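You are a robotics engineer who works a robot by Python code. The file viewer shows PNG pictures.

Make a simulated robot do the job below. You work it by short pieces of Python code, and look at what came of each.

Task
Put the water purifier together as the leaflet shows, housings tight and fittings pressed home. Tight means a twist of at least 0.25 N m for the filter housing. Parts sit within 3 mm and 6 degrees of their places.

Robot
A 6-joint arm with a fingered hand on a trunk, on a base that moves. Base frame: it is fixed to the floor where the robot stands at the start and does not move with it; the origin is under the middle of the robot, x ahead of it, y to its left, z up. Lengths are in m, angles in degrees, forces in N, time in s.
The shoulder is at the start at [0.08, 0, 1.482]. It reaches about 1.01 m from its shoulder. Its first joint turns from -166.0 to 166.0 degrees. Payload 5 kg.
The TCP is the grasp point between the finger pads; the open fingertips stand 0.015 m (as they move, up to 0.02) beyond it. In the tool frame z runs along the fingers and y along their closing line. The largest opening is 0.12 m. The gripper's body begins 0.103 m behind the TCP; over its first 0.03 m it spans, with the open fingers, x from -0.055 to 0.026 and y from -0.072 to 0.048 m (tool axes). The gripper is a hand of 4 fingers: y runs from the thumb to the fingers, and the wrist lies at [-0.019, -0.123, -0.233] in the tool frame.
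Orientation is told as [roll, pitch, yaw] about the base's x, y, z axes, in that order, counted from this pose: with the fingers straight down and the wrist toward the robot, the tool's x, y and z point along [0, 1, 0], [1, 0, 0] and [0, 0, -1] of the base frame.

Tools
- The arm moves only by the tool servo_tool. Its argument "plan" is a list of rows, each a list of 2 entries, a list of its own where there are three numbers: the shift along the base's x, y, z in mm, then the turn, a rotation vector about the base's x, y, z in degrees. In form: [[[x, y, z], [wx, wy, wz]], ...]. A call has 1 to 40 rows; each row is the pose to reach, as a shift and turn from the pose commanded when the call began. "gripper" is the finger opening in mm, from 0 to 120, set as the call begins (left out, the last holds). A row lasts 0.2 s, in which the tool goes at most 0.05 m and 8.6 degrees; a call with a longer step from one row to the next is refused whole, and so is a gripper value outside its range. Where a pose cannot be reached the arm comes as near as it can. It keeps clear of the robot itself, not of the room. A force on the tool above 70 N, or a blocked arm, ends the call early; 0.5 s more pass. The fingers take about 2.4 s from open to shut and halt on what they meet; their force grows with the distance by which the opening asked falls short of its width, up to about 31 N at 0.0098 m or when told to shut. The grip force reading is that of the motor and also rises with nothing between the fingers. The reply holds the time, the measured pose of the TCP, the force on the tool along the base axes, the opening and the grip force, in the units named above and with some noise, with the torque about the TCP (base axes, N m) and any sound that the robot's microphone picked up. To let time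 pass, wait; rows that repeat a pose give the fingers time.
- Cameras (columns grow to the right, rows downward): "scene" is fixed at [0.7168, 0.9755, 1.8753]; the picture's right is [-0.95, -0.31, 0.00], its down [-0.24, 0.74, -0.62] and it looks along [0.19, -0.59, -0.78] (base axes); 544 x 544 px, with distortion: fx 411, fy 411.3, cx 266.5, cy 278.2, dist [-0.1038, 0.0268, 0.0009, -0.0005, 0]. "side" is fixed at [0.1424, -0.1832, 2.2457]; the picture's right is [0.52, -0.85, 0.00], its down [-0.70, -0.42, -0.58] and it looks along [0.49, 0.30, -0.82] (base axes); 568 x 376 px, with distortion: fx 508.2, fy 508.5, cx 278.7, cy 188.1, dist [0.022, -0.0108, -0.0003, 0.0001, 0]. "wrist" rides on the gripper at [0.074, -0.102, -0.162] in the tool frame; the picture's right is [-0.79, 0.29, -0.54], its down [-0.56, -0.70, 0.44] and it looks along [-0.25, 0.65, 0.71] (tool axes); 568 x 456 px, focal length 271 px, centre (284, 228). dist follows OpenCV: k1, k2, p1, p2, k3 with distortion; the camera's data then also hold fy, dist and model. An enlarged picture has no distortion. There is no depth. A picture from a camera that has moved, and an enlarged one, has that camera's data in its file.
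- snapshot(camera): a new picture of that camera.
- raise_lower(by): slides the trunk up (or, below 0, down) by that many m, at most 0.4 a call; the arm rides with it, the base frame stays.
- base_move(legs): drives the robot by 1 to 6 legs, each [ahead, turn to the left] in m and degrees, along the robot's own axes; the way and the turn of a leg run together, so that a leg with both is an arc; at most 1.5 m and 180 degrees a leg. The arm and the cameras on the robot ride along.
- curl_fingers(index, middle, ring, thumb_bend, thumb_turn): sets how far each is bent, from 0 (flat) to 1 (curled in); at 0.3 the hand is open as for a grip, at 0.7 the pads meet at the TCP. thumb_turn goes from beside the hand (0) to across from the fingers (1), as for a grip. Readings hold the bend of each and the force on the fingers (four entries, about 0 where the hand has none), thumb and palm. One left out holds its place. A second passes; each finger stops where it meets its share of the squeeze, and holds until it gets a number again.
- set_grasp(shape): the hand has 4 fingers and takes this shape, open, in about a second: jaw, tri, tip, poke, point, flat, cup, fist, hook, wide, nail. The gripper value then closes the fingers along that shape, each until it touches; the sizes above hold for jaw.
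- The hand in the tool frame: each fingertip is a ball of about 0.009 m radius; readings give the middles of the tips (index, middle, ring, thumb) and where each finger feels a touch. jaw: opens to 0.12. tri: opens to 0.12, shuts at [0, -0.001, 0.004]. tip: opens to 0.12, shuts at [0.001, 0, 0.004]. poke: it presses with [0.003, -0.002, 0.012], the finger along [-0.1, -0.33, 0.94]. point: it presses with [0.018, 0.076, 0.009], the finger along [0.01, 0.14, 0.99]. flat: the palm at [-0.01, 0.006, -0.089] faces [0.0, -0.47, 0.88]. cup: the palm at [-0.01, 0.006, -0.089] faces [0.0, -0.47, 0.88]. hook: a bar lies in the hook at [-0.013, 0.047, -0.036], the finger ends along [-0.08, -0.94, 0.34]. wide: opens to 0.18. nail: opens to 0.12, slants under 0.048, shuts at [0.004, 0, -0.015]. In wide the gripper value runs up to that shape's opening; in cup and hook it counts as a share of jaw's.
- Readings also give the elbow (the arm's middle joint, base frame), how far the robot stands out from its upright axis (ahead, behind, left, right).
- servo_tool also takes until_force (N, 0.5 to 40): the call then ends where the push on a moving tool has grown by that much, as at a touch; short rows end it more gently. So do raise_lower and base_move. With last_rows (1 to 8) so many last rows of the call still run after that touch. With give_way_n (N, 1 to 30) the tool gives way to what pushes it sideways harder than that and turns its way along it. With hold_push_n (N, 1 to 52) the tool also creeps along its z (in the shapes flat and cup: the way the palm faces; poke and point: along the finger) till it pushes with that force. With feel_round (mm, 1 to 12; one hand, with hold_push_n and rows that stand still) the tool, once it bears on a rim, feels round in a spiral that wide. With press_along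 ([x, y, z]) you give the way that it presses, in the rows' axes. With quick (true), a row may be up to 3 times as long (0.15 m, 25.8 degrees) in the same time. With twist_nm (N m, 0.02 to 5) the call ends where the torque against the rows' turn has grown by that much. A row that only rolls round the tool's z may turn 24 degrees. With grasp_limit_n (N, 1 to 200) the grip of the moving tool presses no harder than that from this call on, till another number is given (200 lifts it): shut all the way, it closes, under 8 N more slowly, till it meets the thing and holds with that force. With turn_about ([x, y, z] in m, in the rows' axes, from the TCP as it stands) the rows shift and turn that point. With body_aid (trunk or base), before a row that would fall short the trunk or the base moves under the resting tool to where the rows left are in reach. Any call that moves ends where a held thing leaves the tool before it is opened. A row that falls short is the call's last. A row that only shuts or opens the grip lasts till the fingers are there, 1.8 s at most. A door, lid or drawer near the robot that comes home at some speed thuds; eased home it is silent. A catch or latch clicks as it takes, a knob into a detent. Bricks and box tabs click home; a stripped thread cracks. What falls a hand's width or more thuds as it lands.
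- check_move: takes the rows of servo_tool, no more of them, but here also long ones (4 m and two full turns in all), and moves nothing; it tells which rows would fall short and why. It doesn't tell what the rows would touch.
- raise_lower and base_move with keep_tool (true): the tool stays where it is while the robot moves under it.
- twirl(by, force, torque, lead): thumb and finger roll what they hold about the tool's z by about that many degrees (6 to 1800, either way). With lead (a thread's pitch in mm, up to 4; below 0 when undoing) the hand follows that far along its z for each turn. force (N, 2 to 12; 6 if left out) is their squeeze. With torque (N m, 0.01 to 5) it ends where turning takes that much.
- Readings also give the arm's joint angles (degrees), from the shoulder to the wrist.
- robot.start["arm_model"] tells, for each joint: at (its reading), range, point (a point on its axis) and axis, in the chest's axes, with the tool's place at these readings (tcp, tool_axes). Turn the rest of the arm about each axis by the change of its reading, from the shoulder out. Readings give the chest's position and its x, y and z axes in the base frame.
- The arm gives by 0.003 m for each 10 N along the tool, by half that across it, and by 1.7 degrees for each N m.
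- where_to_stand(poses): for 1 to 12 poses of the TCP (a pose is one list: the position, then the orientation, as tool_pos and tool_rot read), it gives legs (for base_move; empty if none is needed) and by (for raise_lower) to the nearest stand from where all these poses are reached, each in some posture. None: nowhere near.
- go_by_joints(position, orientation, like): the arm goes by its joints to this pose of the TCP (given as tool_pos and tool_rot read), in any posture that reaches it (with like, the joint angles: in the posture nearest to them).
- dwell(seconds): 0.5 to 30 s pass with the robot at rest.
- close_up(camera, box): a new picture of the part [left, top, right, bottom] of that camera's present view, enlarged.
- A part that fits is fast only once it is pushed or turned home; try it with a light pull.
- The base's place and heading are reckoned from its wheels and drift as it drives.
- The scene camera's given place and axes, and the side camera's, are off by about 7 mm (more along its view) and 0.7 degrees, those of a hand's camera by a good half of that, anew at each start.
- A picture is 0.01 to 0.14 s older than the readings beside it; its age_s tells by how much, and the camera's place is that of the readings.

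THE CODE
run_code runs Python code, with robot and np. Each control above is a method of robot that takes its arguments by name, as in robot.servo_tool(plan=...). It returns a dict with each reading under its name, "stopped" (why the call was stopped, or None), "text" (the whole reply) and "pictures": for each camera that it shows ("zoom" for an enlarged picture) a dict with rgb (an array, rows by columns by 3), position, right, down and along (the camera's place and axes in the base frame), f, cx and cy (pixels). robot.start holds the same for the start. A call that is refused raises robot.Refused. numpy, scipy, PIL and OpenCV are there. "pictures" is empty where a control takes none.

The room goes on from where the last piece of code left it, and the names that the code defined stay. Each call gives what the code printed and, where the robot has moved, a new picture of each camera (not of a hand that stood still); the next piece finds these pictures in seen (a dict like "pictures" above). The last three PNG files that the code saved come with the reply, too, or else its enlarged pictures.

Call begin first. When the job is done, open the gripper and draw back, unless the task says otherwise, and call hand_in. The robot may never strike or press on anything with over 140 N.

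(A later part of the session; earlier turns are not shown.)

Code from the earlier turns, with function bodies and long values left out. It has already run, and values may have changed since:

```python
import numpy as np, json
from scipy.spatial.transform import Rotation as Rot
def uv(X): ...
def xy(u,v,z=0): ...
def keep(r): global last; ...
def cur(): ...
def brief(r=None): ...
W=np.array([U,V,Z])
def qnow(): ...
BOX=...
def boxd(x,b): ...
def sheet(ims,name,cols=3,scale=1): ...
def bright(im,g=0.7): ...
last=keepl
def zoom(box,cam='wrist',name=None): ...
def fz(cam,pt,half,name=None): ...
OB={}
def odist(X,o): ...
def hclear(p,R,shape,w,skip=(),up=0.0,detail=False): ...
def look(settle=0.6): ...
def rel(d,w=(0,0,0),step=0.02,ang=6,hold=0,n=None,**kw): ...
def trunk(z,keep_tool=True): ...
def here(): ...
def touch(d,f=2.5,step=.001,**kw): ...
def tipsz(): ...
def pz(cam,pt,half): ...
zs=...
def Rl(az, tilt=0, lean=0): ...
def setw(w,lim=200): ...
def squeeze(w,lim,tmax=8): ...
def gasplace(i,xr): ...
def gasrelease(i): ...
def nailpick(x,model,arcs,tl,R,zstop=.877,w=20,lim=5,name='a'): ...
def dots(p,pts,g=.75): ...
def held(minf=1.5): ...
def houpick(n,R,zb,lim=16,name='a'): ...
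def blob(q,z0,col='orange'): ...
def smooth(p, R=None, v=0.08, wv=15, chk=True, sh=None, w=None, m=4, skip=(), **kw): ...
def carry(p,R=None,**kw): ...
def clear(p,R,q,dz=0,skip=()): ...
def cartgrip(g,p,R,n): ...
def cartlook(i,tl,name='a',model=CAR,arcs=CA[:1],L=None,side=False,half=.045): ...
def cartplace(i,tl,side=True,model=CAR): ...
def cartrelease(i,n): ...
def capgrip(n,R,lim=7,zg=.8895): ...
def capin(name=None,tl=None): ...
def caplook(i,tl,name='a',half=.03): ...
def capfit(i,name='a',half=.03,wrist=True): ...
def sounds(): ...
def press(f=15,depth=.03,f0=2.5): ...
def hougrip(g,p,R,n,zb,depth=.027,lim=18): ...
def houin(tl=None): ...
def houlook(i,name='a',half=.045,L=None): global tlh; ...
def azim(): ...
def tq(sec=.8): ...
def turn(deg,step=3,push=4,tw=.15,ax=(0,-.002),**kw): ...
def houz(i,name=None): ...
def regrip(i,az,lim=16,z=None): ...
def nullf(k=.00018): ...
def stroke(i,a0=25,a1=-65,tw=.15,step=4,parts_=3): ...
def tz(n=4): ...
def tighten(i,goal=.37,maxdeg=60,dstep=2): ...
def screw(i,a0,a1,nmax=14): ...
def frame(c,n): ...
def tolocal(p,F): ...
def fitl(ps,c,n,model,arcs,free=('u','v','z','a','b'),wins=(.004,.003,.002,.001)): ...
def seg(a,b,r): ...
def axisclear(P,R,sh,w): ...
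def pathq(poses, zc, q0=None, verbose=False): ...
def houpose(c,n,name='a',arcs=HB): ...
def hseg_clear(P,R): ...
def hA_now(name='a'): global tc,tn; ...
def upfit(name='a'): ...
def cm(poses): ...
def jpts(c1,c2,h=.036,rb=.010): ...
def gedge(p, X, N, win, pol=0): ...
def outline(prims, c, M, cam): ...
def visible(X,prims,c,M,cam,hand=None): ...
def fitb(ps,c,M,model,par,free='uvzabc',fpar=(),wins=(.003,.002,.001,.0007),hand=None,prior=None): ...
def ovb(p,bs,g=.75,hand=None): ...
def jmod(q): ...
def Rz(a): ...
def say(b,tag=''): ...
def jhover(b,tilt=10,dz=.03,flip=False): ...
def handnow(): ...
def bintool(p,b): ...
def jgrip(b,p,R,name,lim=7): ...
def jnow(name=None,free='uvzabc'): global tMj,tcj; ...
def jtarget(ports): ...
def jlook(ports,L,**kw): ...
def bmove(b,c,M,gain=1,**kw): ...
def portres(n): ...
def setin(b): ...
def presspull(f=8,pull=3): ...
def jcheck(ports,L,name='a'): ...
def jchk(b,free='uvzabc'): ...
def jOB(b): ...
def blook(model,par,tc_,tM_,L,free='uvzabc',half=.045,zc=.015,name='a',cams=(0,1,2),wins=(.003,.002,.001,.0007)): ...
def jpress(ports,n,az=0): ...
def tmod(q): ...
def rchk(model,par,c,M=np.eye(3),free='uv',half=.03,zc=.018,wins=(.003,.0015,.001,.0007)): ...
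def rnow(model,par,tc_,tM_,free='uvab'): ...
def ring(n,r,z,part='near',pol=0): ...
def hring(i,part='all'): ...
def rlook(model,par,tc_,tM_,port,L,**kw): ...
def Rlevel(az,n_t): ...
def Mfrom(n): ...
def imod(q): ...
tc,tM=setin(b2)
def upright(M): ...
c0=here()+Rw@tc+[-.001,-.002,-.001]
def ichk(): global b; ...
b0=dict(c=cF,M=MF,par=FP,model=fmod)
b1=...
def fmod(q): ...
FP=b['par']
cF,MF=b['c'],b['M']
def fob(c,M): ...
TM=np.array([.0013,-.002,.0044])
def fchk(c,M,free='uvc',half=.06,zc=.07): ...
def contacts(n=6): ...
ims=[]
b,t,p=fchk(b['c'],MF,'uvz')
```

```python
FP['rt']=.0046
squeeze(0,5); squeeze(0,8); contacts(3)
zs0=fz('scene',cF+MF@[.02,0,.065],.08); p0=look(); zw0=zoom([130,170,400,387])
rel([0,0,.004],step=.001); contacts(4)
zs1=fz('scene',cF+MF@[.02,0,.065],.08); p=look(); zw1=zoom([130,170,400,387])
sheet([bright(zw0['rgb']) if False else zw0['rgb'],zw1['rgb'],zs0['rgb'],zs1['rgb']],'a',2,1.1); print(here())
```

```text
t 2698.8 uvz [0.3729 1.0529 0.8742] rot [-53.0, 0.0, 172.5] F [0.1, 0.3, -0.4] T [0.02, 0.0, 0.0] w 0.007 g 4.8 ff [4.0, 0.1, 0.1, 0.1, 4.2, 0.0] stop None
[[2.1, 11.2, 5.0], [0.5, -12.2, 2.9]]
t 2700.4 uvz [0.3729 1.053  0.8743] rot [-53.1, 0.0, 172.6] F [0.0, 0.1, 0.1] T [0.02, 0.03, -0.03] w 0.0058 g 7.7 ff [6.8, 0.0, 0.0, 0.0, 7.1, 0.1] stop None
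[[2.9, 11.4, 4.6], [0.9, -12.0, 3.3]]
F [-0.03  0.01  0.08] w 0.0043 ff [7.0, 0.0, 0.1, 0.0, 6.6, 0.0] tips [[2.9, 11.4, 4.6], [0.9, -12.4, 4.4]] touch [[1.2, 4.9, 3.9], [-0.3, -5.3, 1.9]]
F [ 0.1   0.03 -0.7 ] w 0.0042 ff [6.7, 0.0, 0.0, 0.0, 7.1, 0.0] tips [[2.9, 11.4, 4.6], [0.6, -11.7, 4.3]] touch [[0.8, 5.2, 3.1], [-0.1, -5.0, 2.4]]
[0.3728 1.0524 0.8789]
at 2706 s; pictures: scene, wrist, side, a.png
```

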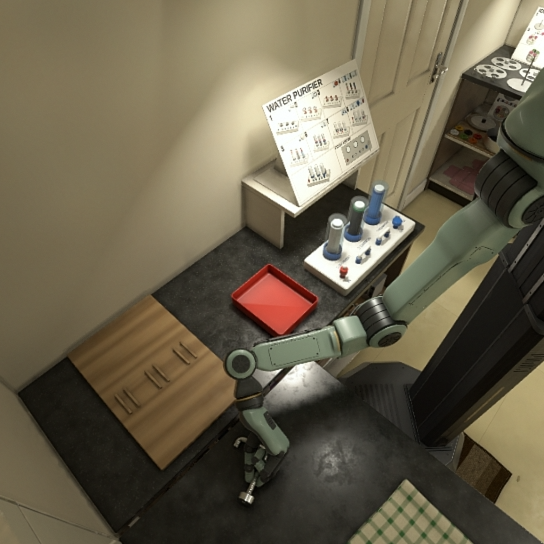

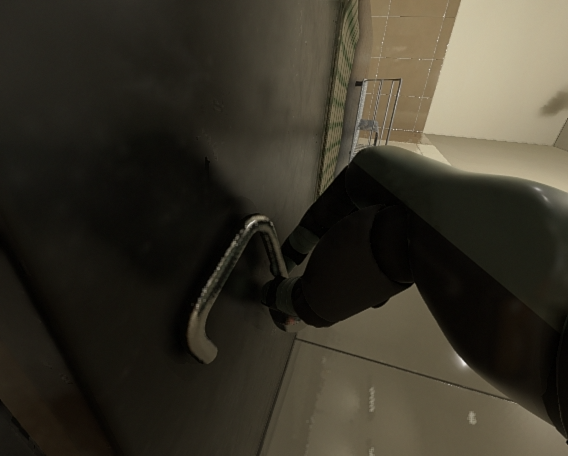

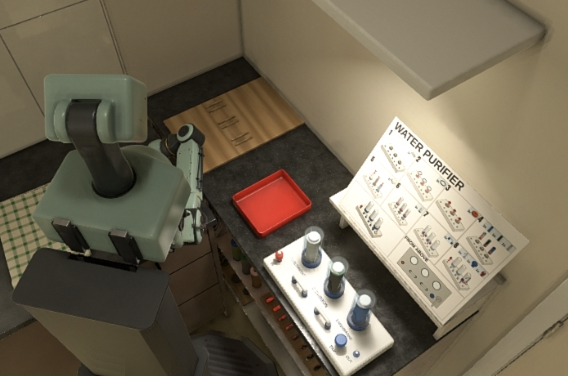

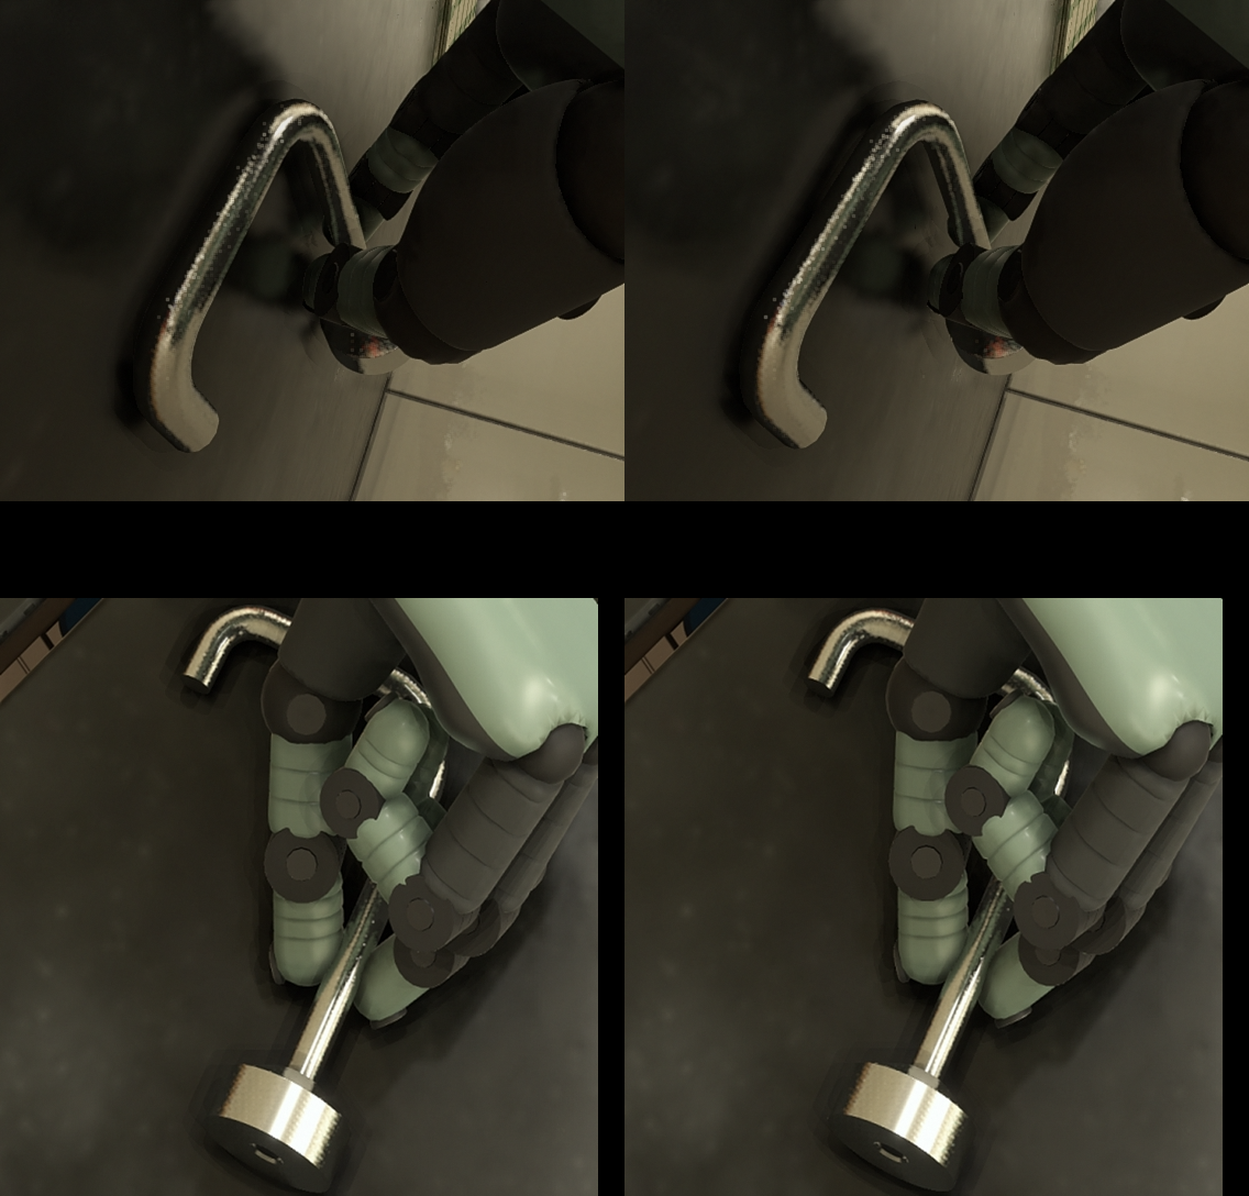

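```python
def fnow(free='uvzabc',cams=('w','scene'),half=.085,wins=(.004,.003,.002,.001,.0007),name='a'):
    global tc,tM
    p=look(); hd=handnow(); Rw=W@p['R']; c0=p['P']+Rw@tc; M0=Rw@tM; ps=[]
    for k in cams: ps.append(zoom([130,150,430,391]) if k=='w' else pz(k,c0+[0,0,-.002]+M0@[.025,0,.065],half))
    # arm frame reads ~2 mm high against the fixed cameras
    if 'w' in cams: ps[0]=dict(ps[0]); ps[0]['position']=ps[0]['position']-np.array([0,0,.002])
    b=fitb(ps,c0-[0,0,.002],M0,fmod,FP,free,hand=hd,wins=wins); b['P']=p['P']-[0,0,.002]; b['Rw']=Rw; b['ps']=ps; b['hd']=hd
    t=setin(b); n=t[1][:,2]; s=(TM-t[0])@n; say(b)
    print('  s',round(s,4),'off',((t[0]+s*n-TM)*1000).round(1),'axis',n.round(3),'arm',t[1][:,0].round(3),'| pivot',round(np.degrees(np.arctan2(n[0],-n[2])),1),'side',round(np.degrees(np.arcsin(n[1])),1),'roll',round(np.degrees(np.arcsin(t[1][1,1])),1))
    sheet([ovb(z,[b],1,hand=hd) for z in ps],name,len(ps),1.3 if len(ps)<3 else .9); b['t']=t; return b
Rw=W@cur()[1]; tM=Rw.T@MF; tc=np.array([.0003,0,.0028])-tM@[0,0,.055]
b=fnow(name='b'); tc,tM=b['t']
rel([0,0,.006],step=.001); contacts(4)
b=fnow(); tc,tM=b['t']
```

```text
c [0.3516 1.1036 0.88  ] yaw 20.3 up tilt [ 20.2 -53.1] err 0.21 164
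  s 0.0521 off [ 0.2  4.3 -0.1] axis [ 0.696 -0.043 -0.717] arm [-0.08  -0.997 -0.018] | pivot 44.1 side -2.5 roll 4.0
F [-0.1   0.04 -0.64] w 0.0042 ff [6.8, 0.0, 0.0, 0.0, 7.0, 0.0] tips [[2.9, 11.4, 4.6], [0.6, -11.7, 4.3]] touch [[0.8, 4.9, 3.0], [0.2, -4.4, 2.1]]
 c [0.3511 1.1033 0.8859] yaw 20.3 up tilt [ 20.  -53.1] err 0.17 149
  s 0.0528 off [ 0.1  4.5 -0.2] axis [ 0.704 -0.039 -0.71 ] arm [-0.056 -0.998 -0.   ] | pivot 44.8 side -2.2 roll 2.3
at 2711 s; pictures: scene, wrist, side, b.png, a.png
```

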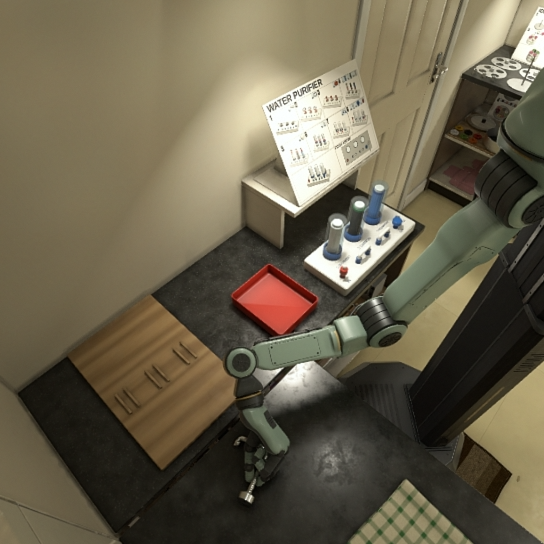

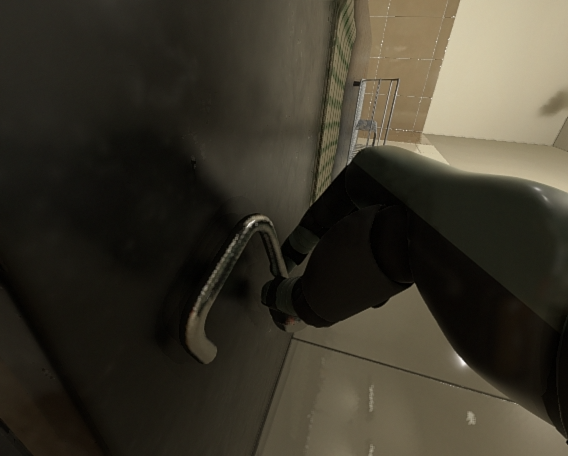

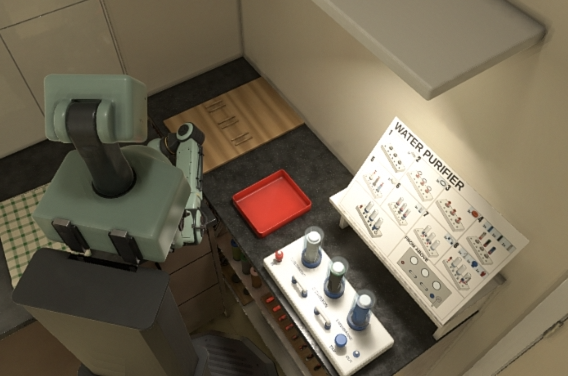

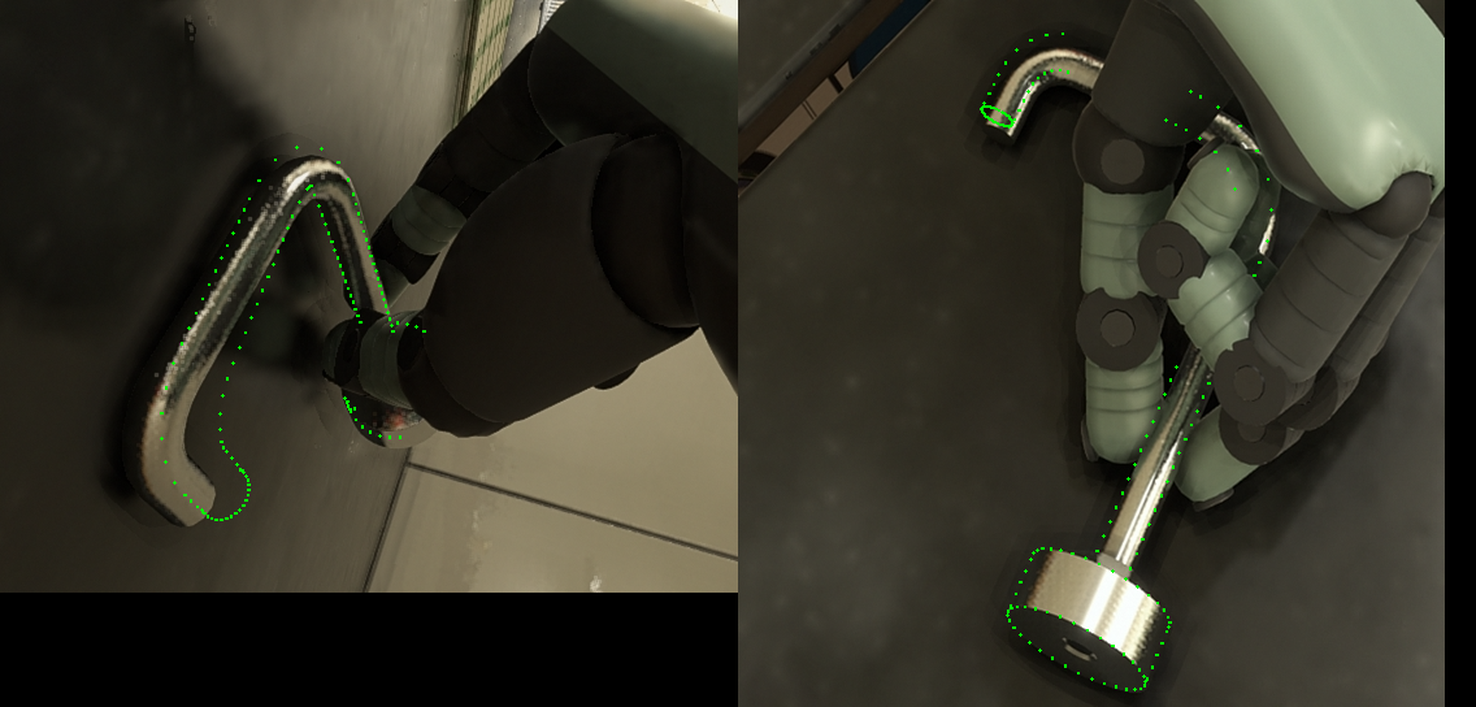

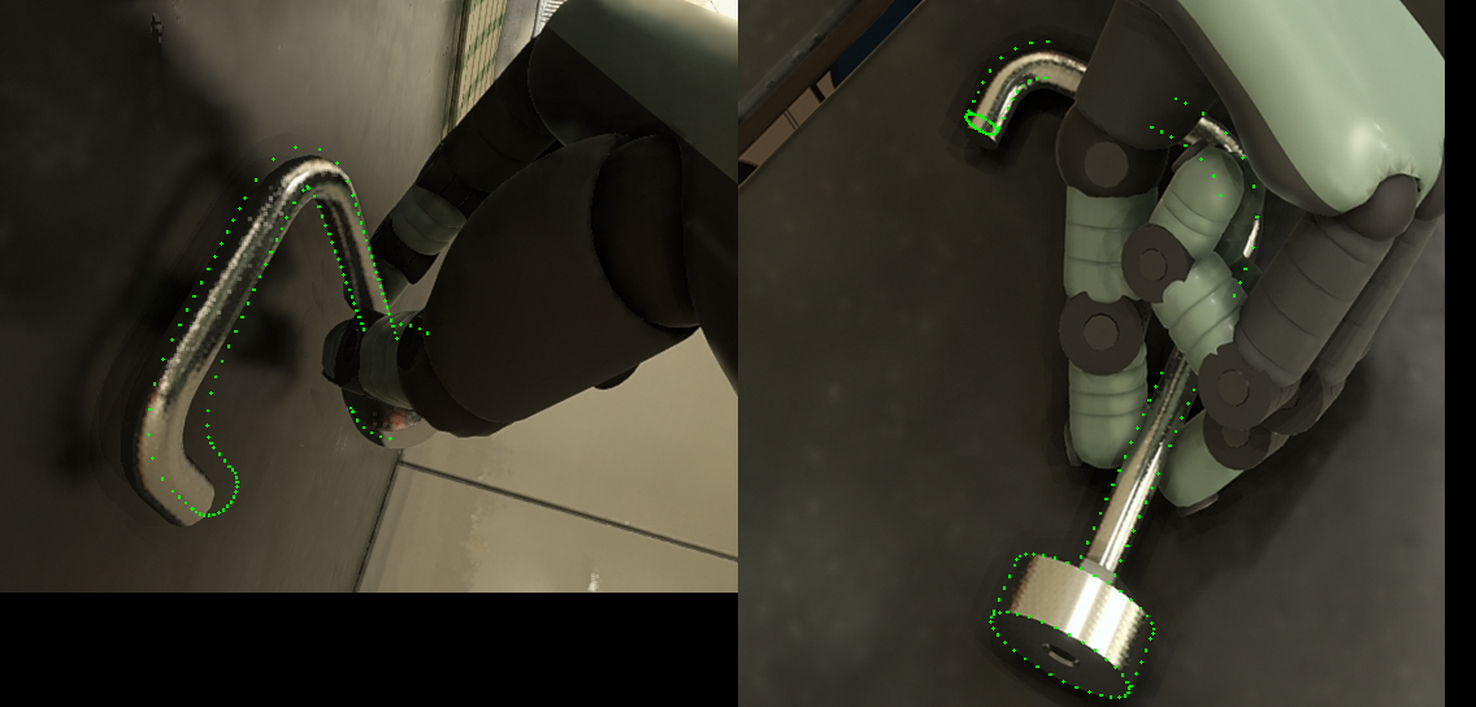

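```python
TM=np.array([.0004,.0001,.0027])
def fpose(piv,side,roll,s):
    n=np.array([np.sin(np.radians(piv))*np.cos(np.radians(side)),np.sin(np.radians(side)),-np.cos(np.radians(piv))*np.cos(np.radians(side))])
    ex=np.array([0,-1.,0]); ex-=n*(ex@n); ex/=np.linalg.norm(ex); M=Rot.from_rotvec(n*np.radians(roll)).as_matrix()@np.c_[ex,np.cross(n,ex),n]
    return TM-s*n,M
tc,tM=fpose(44.5,-1,-3,.056)
def flow(R):
    Rw=W@R; a=np.arange(24)*np.pi/12
    X=np.r_[np.c_[.019*np.cos(a),.019*np.sin(a),0*a],np.c_[.019*np.cos(a),.019*np.sin(a),0*a+.0143]]; z=((tc+X@tM.T)@Rw.T)[:,2].min()
    X=np.array([[0,0,.11],[.02,0,.131],[.07,0,.131],[.075,0,.107]]); return min(z,((tc+X@tM.T)@Rw.T)[:,2].min()-.005)
keyp=[(198.5,53,.373,1.052),(170,40,.38,1.05),(140,20,.39,1.04),(110,-5,.40,1.03),(85,-28,.41,1.02),(65,-44,.42,1.01)]
path=[]
for a,b_ in zip(keyp[:-1],keyp[1:]):
    for k in (1,2,3):
        az,ln,u,v=np.array(a)+(np.array(b_)-np.array(a))*k/3; R_=Rl(az,0,ln); path.append((np.array([u,v,.8597+.010-flow(R_)]),R_))
print(here(),.8597-flow(cur()[1]))
print(cm(path)); print(pathq([(here(),cur()[1])]+path,last['chest position'][2],qnow()))
print([hclear(p_,R_,'tip',4,skip=('fau',)) for p_,R_ in path]); print([round(p_[2],3) for p_,_ in path])
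p=look(); z=zoom([130,150,430,391]); Rw=W@p['R']
sheet([ovb(z,[dict(c=p['P']+Rw@tc,M=Rw@tM,par=FP,model=fmod)],1,hand=None)],'a',1,1.4)
```

```text
[0.3723 1.0536 0.8845] 0.88002933583642
every row is in reach
(np.float64(0.0), array([ -25.,    9.,    0.,   80.,   26.,  -89., -141.]), array([-10.,  20.,   0.,  98.,  57., -71.,   5.]), np.float64(15.0), (0.022, 'top2'))
[(15.3, 'top2'), (18.7, 'top2'), (22.7, 'top2'), (28.7, 'top2'), (34.2, 'top2'), (39.3, 'top2'), (44.9, 'top2'), (49.6, 'top2'), (53.1, 'top2'), (55.4, 'top2'), (56.7, 'top2'), (56.9, 'top2'), (56.5, 'top2'), (55.6, 'top2'), (54.3, 'top2')]
[np.float64(0.888), np.float64(0.892), np.float64(0.896), np.float64(0.903), np.float64(0.908), np.float64(0.914), np.float64(0.919), np.float64(0.924), np.float64(0.928), np.float64(0.93), np.float64(0.931), np.float64(0.931), np.float64(0.93), np.float64(0.929), np.float64(0.928)]
at 2711 s; pictures: scene, wrist, side, a.png
```

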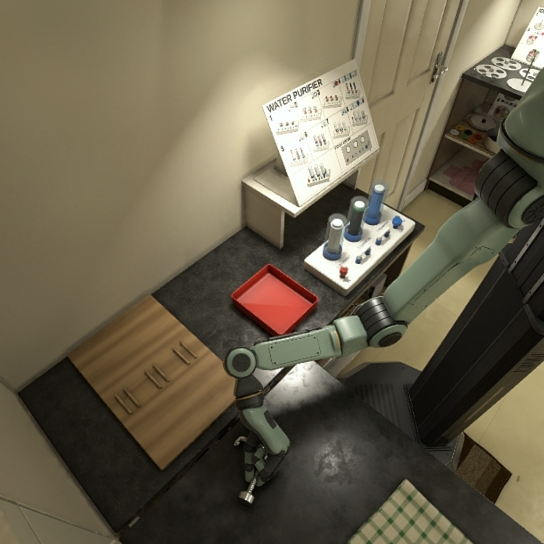

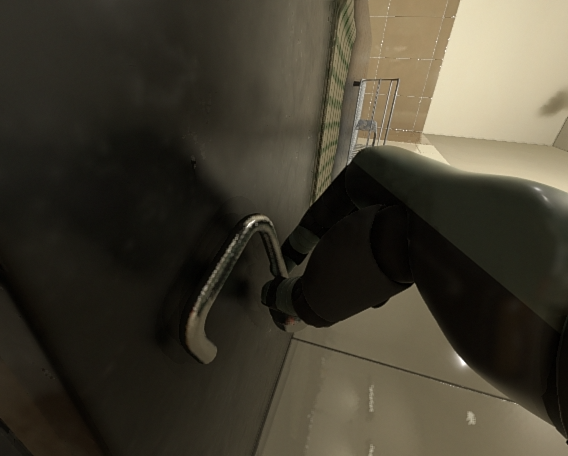

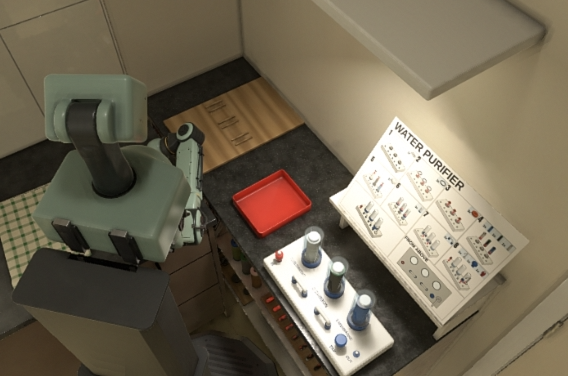

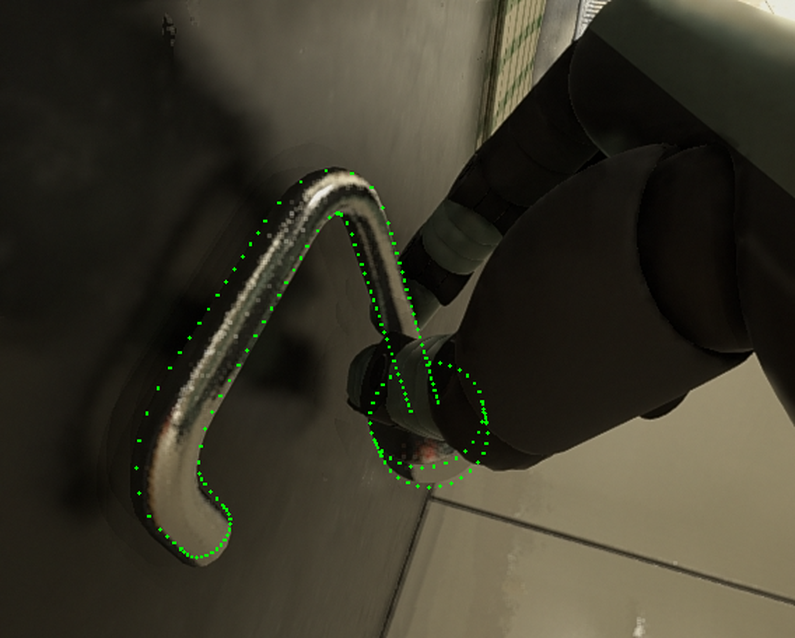

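```python
OB.pop('fau',None)
def runpath(ps,wv=12,**kw):
    P0,R0_=cur(); pts_=[(uv(P0),R0_)]+list(ps); L=[0]
    for (pa,Ra),(pb,Rb) in zip(pts_[:-1],pts_[1:]): L.append(L[-1]+max(np.degrees(Rot.from_matrix(Rb@Ra.T).magnitude())/wv,np.linalg.norm(pb-pa)/.05))
    L=np.array(L); n=int(np.clip(np.ceil(L[-1]/.2)+2,3,40)); t=np.arange(1,n+1)/n; s=t*t*(3-2*t)*L[-1]; rows=[]
    for x in s:
        i=min(np.searchsorted(L,x,side='right')-1,len(L)-2); f=(x-L[i])/(L[i+1]-L[i]); (pa,Ra),(pb,Rb)=pts_[i],pts_[i+1]
        R_=Rot.from_rotvec(Rot.from_matrix(Rb@Ra.T).as_rotvec()*f).as_matrix()@Ra
        rows.append([((xy(*(pa+(pb-pa)*f))-P0)*1000).tolist(),np.degrees(Rot.from_matrix(R_@R0_.T).as_rotvec()).tolist()])
    c=robot.check_move(plan=rows)
    if 'short by' in c['text']: raise RuntimeError(c['text'])
    r=keep(robot.servo_tool(plan=rows,**kw)); held()
    if r['stopped']: raise RuntimeError(r['stopped'])
def fov():
    p=look(); z=zoom([130,150,430,391]); Rw=W@p['R']; ims.append(ovb(z,[dict(c=p['P']+Rw@tc,M=Rw@tM,par=FP,model=fmod)],1,hand=None))
ims=[]
runpath(path[:3]); contacts(2); fov()
runpath(path[3:6]); contacts(2); fov(); sheet(ims,'a',2,1.3)
```

```text
F [ 0.31  0.02 -0.58] w 0.0058 ff [6.3, 0.0, 0.0, 0.0, 7.2, 0.0] tips [[2.9, 11.4, 4.6], [0.3, -12.4, 3.3]] touch [[1.3, 5.2, 2.9], [0.2, -4.2, 2.0]]
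F [ 0.48 -0.04 -0.68] w 0.0062 ff [6.4, 0.1, 0.1, 0.0, 6.7, 0.0] tips [[2.9, 11.4, 4.6], [1.0, -12.5, 3.3]] touch [[0.8, 5.2, 2.6], [0.1, -4.0, 2.0]]
at 2722 s; pictures: scene, wrist, side, a.png
```

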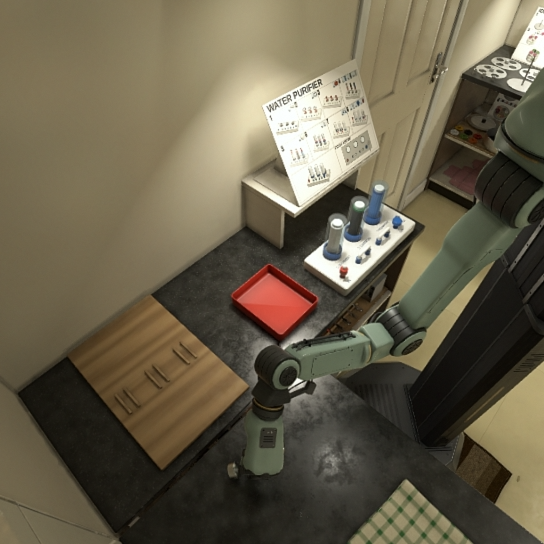

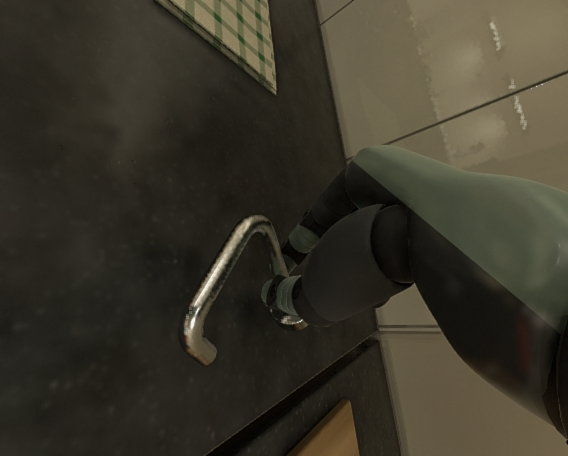

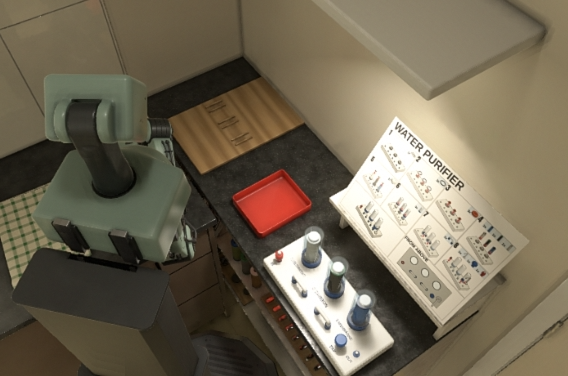

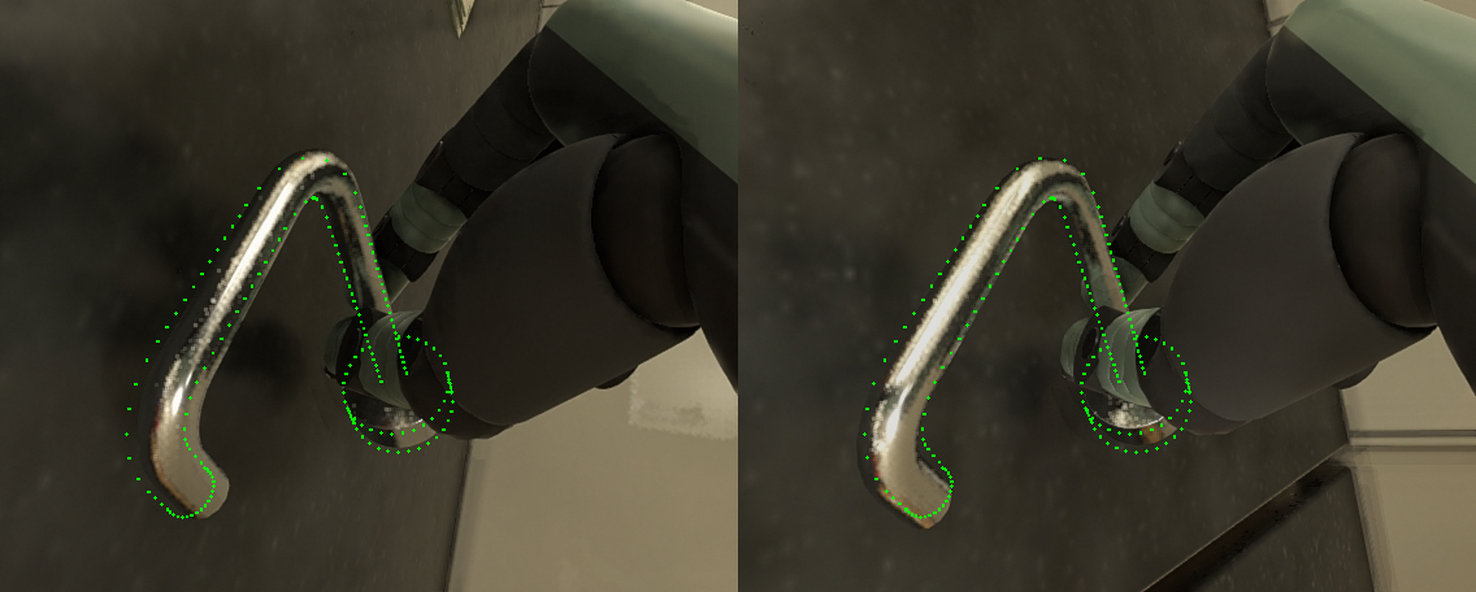

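```python
ims=[]
runpath(path[6:9]); contacts(2); fov()
runpath(path[9:12]); contacts(2); fov()
runpath(path[12:]); contacts(2); fov(); sheet(ims,'a',3,.9)
```

```text
F [ 0.02 -0.03 -0.95] w 0.0044 ff [6.2, 0.0, 0.1, 0.0, 6.5, 0.1] tips [[2.9, 11.4, 4.6], [-0.2, -11.5, 4.1]] touch [[0.2, 5.1, 3.0], [-0.0, -3.8, 2.2]]
F [ 0.09  0.02 -0.9 ] w 0.0044 ff [6.2, 0.0, 0.0, 0.1, 6.5, 0.0] tips [[2.9, 11.4, 4.6], [-0.2, -11.5, 4.1]] touch [[-0.5, 4.8, 3.6], [-0.2, -3.8, 2.2]]
F [ 0.22 -0.06 -0.9 ] w 0.0044 ff [6.1, 0.0, 0.1, 0.0, 6.3, 0.1] tips [[2.9, 11.4, 4.6], [0.1, -11.4, 3.2]] touch [[-0.0, 5.2, 3.2], [-0.6, -3.8, 1.8]]
at 2737 s; pictures: scene, wrist, side, a.png
```

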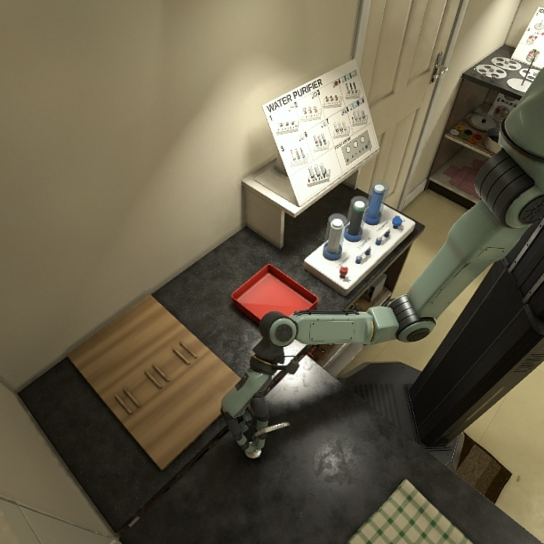

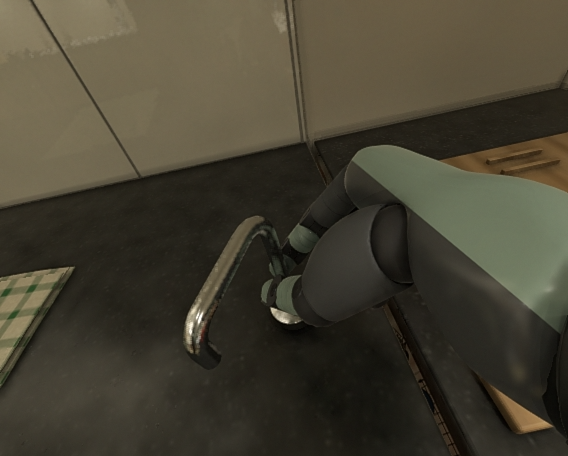

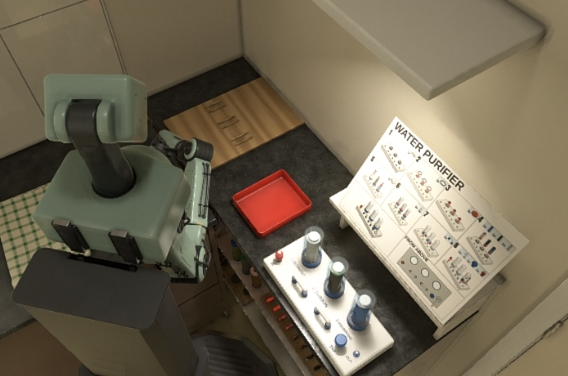

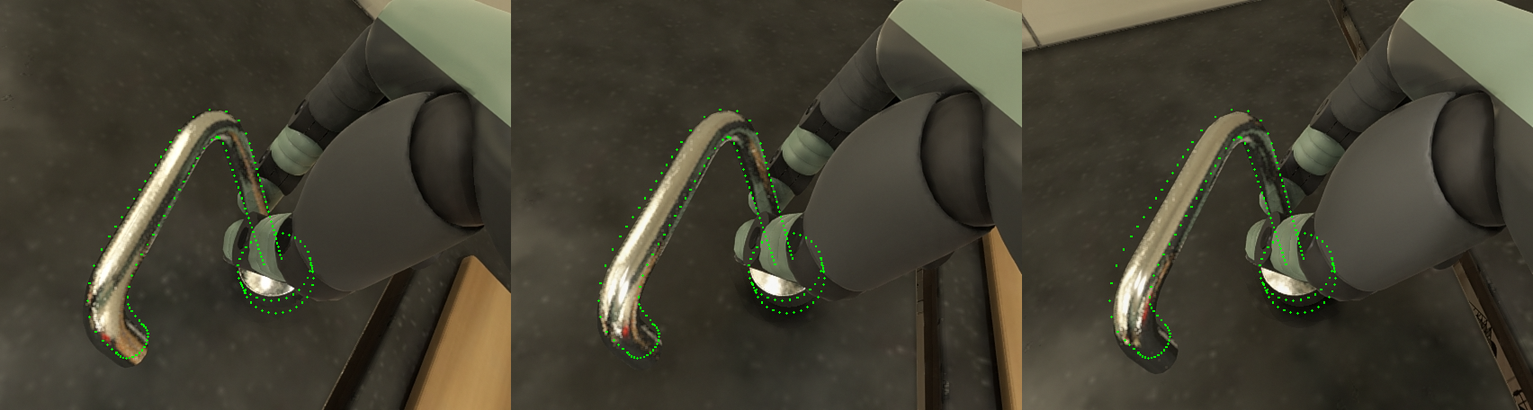

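```python
def fclear(p,R):
    Rw=W@R; Xs=[(0,0,.007,.021)]+[(0,0,s,.005) for s in np.arange(.02,.12,.01)]+[(x,0,.131,.005) for x in np.arange(.01,.08,.01)]+[(.075,0,.11,.005)]
    Xs=np.array(Xs); X=np.array(p)+(tc+Xs[:,:3]@tM.T)@Rw.T; r=Xs[:,3]
    d={n:min(float(np.min(odist(X,o)-r)) for o in os_) for n,os_ in OB.items()}; d.update({k:float(np.min(boxd(X,b)-r)) for k,b in BOX.items()})
    k=min(d,key=d.get); return round(d[k]*1000,1),k
LN=-44
carry([.43,1.0,.96],Rl(62,0,LN),v=.04)
print(cm([((.55,.92,.97),Rl(45,0,LN)),((.64,.82,.99),Rl(25,0,LN))]))
carry([.55,.92,.97],Rl(45,0,LN),v=.05,wv=10); carry([.64,.82,.99],Rl(25,0,LN),v=.05,wv=10)
trunk(1.555); held(); contacts(1)
A=[((.68,.64,1.03),Rl(0,0,LN)),((.66,.56,1.14),Rl(-15,0,LN)),((.64,.40,1.14),Rl(-20,0,LN)),((.60,.2,1.13),Rl(-15,0,LN)),((.595,.13,1.08),Rl(-8,0,LN)),((.60,.13,1.0),Rl(0,0,LN))]
B=[((.66,.68,1.02),Rl(0,0,LN)),((.58,.62,1.05),Rl(-15,0,LN)),((.575,.45,1.05),Rl(-20,0,LN)),((.575,.2,1.05),Rl(-10,0,LN)),((.595,.13,1.04),Rl(-5,0,LN)),((.60,.13,1.0),Rl(0,0,LN))]
def pcheck(ps):
    print(cm(ps)); pp=[(here(),cur()[1])]+[(np.array(a),b_) for a,b_ in ps]
    for (pa,Ra),(pb,Rb) in zip(pp[:-1],pp[1:]):
        w=Rot.from_matrix(Rb@Ra.T).as_rotvec(); Q=[(pa+(pb-pa)*f,Rot.from_rotvec(w*f).as_matrix()@Ra) for f in np.linspace(0,1,12)]
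        print('  ',pb,min(hclear(p_,R_,'tip',4) for p_,R_ in Q),min(fclear(p_,R_) for p_,R_ in Q))
    print(pathq(pp,last['chest position'][2],qnow()))
pcheck(A); pcheck(B)
```

```text
width changed 0.0044 0.0062
every row is in reach
F [-0.11 -0.07 -0.84] w 0.007 ff [5.7, 0.0, 0.0, 0.0, 6.0, 0.0] tips [[2.8, 9.7, 4.5], [-1.1, -11.4, 2.7]] touch [[0.2, 5.1, 1.8], [-1.1, -3.2, 0.7]]
every row is in reach
   [0.68 0.64 1.03] (51.2, 'lshelf') (41.9, 'tray')
   [0.66 0.56 1.14] (50.9, 'lshelf') (68.3, 'tray')
   [0.64 0.4  1.14] (76.8, 'white') (18.3, 'white')
   [0.6  0.2  1.13] (70.1, 'blue') (14.9, 'green')
   [0.595 0.13  1.08 ] (49.8, 'blue') (18.1, 'blue')
   [0.6  0.13 1.  ] (43.7, 'blue') (11.3, 'pout')
(np.float64(0.0), array([  25.,  -18.,    0.,   63.,   32., -111.,  -46.]), array([116.,  26.,   0., 139.,  60., -59.,  24.]), np.float64(12.0), (0.051, 'lshelf'))
would fall short: row 2, 3, 4, 5 (row 2: the arm would meet the robot's body; short by 0.1 m and 14.0 degrees; another posture of the arm reaches the last pose; with body_aid the robot looks for a place from which the rows are in reach)
   [0.66 0.68 1.02] (92.3, 'lshelf') (41.4, 'tray')
   [0.58 0.62 1.05] (80.2, 'white') (58.3, 'tray')
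   [0.575 0.45  1.05 ] (26.8, 'white') (24.3, 'INL')
   [0.575 0.2   1.05 ] (23.4, 'blue') (25.1, 'INL')
   [0.595 0.13  1.04 ] (24.8, 'blue') (32.4, 'blue')
   [0.6  0.13 1.  ] (43.7, 'blue') (11.3, 'pout')
(np.float64(0.0), array([  25.,  -36.,    0.,   63.,   24., -109.,  -46.]), array([116.,  26.,   0., 133.,  58., -47.,  29.]), np.float64(14.0), (0.079, 'arm-white'))
at 2749 s; pictures: scene, wrist, side
```

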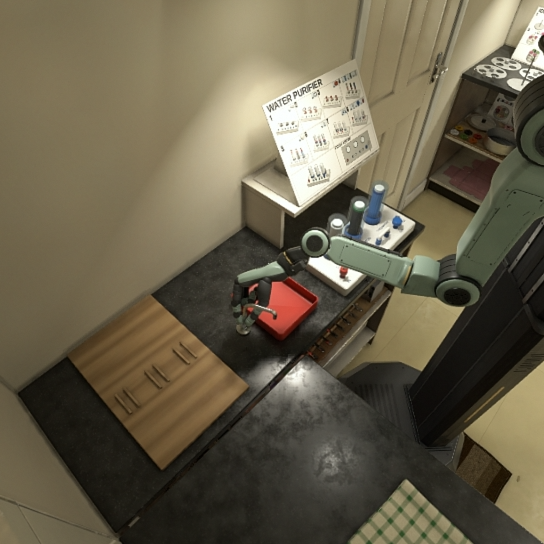

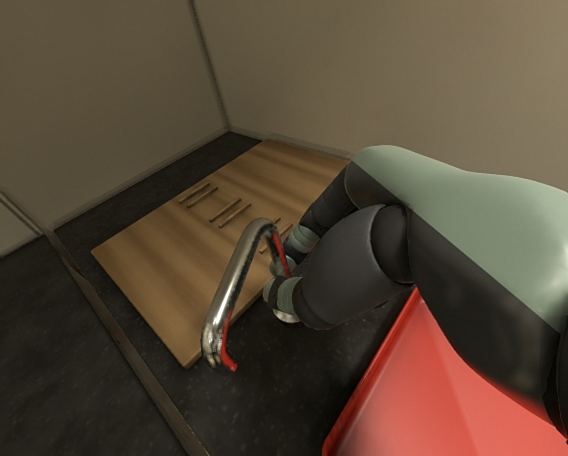

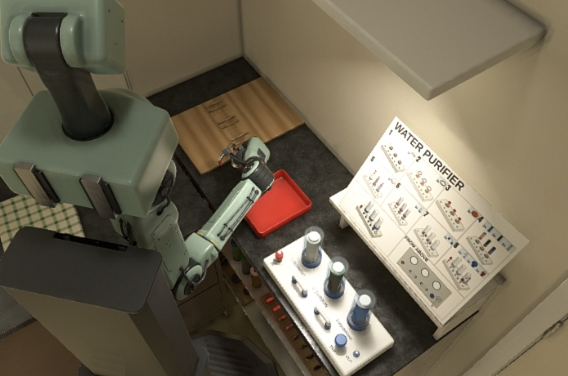

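```python
print(cm([((.64,.82,.915),cur()[1])]),hclear([.64,.82,.915],cur()[1],'tip',20,detail=True))
carry([.64,.825,.927],v=.04); contacts(1)
p=look(); Rw=W@p['R']; hd=handnow(); c0=p['P']+Rw@tc
zw=zoom([130,150,430,391]); zs=pz('scene',c0+[-.02,0,.065],.085); zd=pz('side',c0+[-.02,0,.065],.085)
tc,tM=fpose(43,-4,7,.056); b0=dict(c=p['P']+Rw@tc,M=Rw@tM,par=FP,model=fmod); b1=dict(b0,c=b0['c']-[0,0,.002])
sheet([ovb(zw,[b0],1,hand=None),ovb(zs,[b1],1,hand=None),ovb(zd,[b1],1,hand=None)],'a',3,.95)
```

```text
every row is in reach [('tray', 26.4), ('top', 44.3), ('board', 67.9)]
t 2751.3 uvz [0.6416 0.8238 0.9272] rot [43.7, -0.4, -0.8] F [0.0, 0.2, -0.3] T [-0.01, -0.05, 0.0] w 0.0 g 3.8 ff [0.1, 0.0, 0.0, 0.0, 0.0, 0.1] stop None
Traceback (most recent call last):
  File "code246", line 2, in <module>
    carry([.64,.825,.927],v=.04); contacts(1)
    ~~~~~^^^^^^^^^^^^^^^^^^^^^^^
  File "code88", line 25, in carry
    w0=last['width']; r=smooth(p,R,**kw); held()
                                          ~~~~^^
  File "code78", line 4, in held
    if not ok: brief(); raise RuntimeError('not held')
                        ^^^^^^^^^^^^^^^^^^^^^^^^^^^^^^
RuntimeError: not held
at 2751 s; pictures: scene, wrist, side
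```

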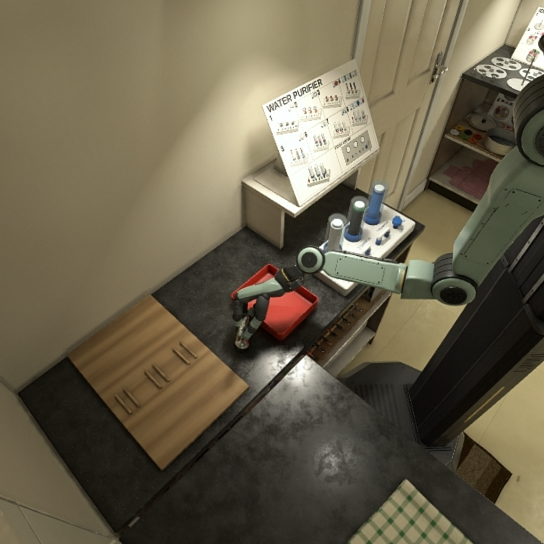

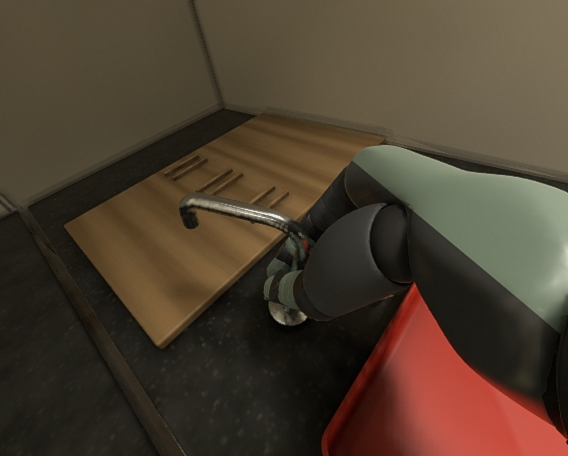

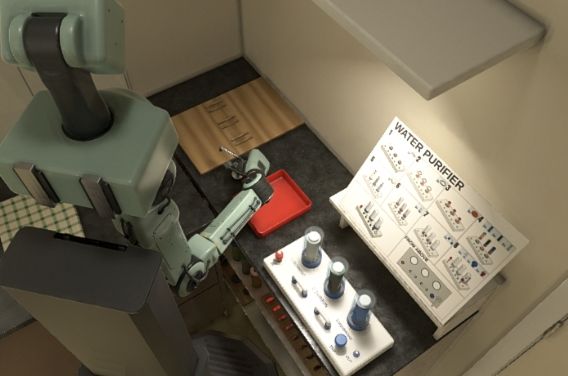

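```python
print(last['text']); print(sounds())
p=look(); print(last['text'])
zw=zoom([160,160,380,337]); c0=np.array([.645,.81,.92]); zs=pz('scene',c0,.085); zd=pz('side',c0,.085)
sheet([zw['rgb'],zs['rgb'],zd['rgb']],'a',3,.95)
```

```text
clock: 2751.3
tool_pos: [0.9354, 0.4641, 0.9272]
tool_rot: [43.7, -0.4, -0.8]
ft_force: [0.0, 0.2, -0.3]
torque: [-0.01, -0.05, 0.0]
width: 0.0
grip_force: 3.8
shape: tip
bend: [0.68, 0.98, 1.0, 0.7, 1.0]
finger forces: [0.1, 0.0, 0.0, 0.0, 0.0, 0.1]
fingertips: [[0.0032, 0.0067, 0.0058], [-0.0109, -0.0043, -0.064], [-0.0329, -0.0071, -0.0727], [-0.0001, -0.0074, 0.0032]]
joint angles: [20.6, -2.8, 0.0, 88.4, 46.7, -49.9, -4.8]
elbow: [0.4747, 0.2982, 1.1476]
joints allow a turn about the tool's z of: [180.0, -90.0]
trunk travel left (down, up): [-0.835, 0.005]
robot x, y, heading: [0.3788, 0.2735, 19.6]
stands out: [0.623, 0.296, 0.338, 0.338]
chest position: [0.3784, 0.2728, 1.5536]
chest axes: [[0.9433, 0.332, -0.0001], [-0.332, 0.9433, 0.0], [0.0, 0.0, 1.0]]
[]
clock: 2751.9
tool_pos: [0.9355, 0.4641, 0.9275]
tool_rot: [43.7, -0.4, -0.8]
ft_force: [0.2, -0.2, 0.2]
mean force: [-0.17, 0.1, -0.64]
torque: [0.0, 0.0, 0.01]
width: 0.0
grip_force: 3.5
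shape: tip
bend: [0.68, 0.98, 1.0, 0.7, 1.0]
finger forces: [0.1, 0.1, 0.0, 0.1, 0.1, 0.0]
fingertips: [[0.0032, 0.0067, 0.0058], [-0.0109, -0.0043, -0.064], [-0.0329, -0.0069, -0.0738], [-0.0001, -0.0074, 0.0032]]
joint angles: [20.6, -2.8, 0.0, 88.4, 46.6, -49.9, -4.7]
elbow: [0.4747, 0.2982, 1.1476]
trunk travel left (down, up): [-0.835, 0.005]
robot x, y, heading: [0.3788, 0.2735, 19.6]
stands out: [0.624, 0.296, 0.338, 0.338]
chest position: [0.3783, 0.2728, 1.5536]
chest axes: [[0.9433, 0.332, 0.0], [-0.332, 0.9433, 0.0], [0.0, 0.0, 1.0]]
at 2752 s; pictures: scene, wrist, side, a.png
```

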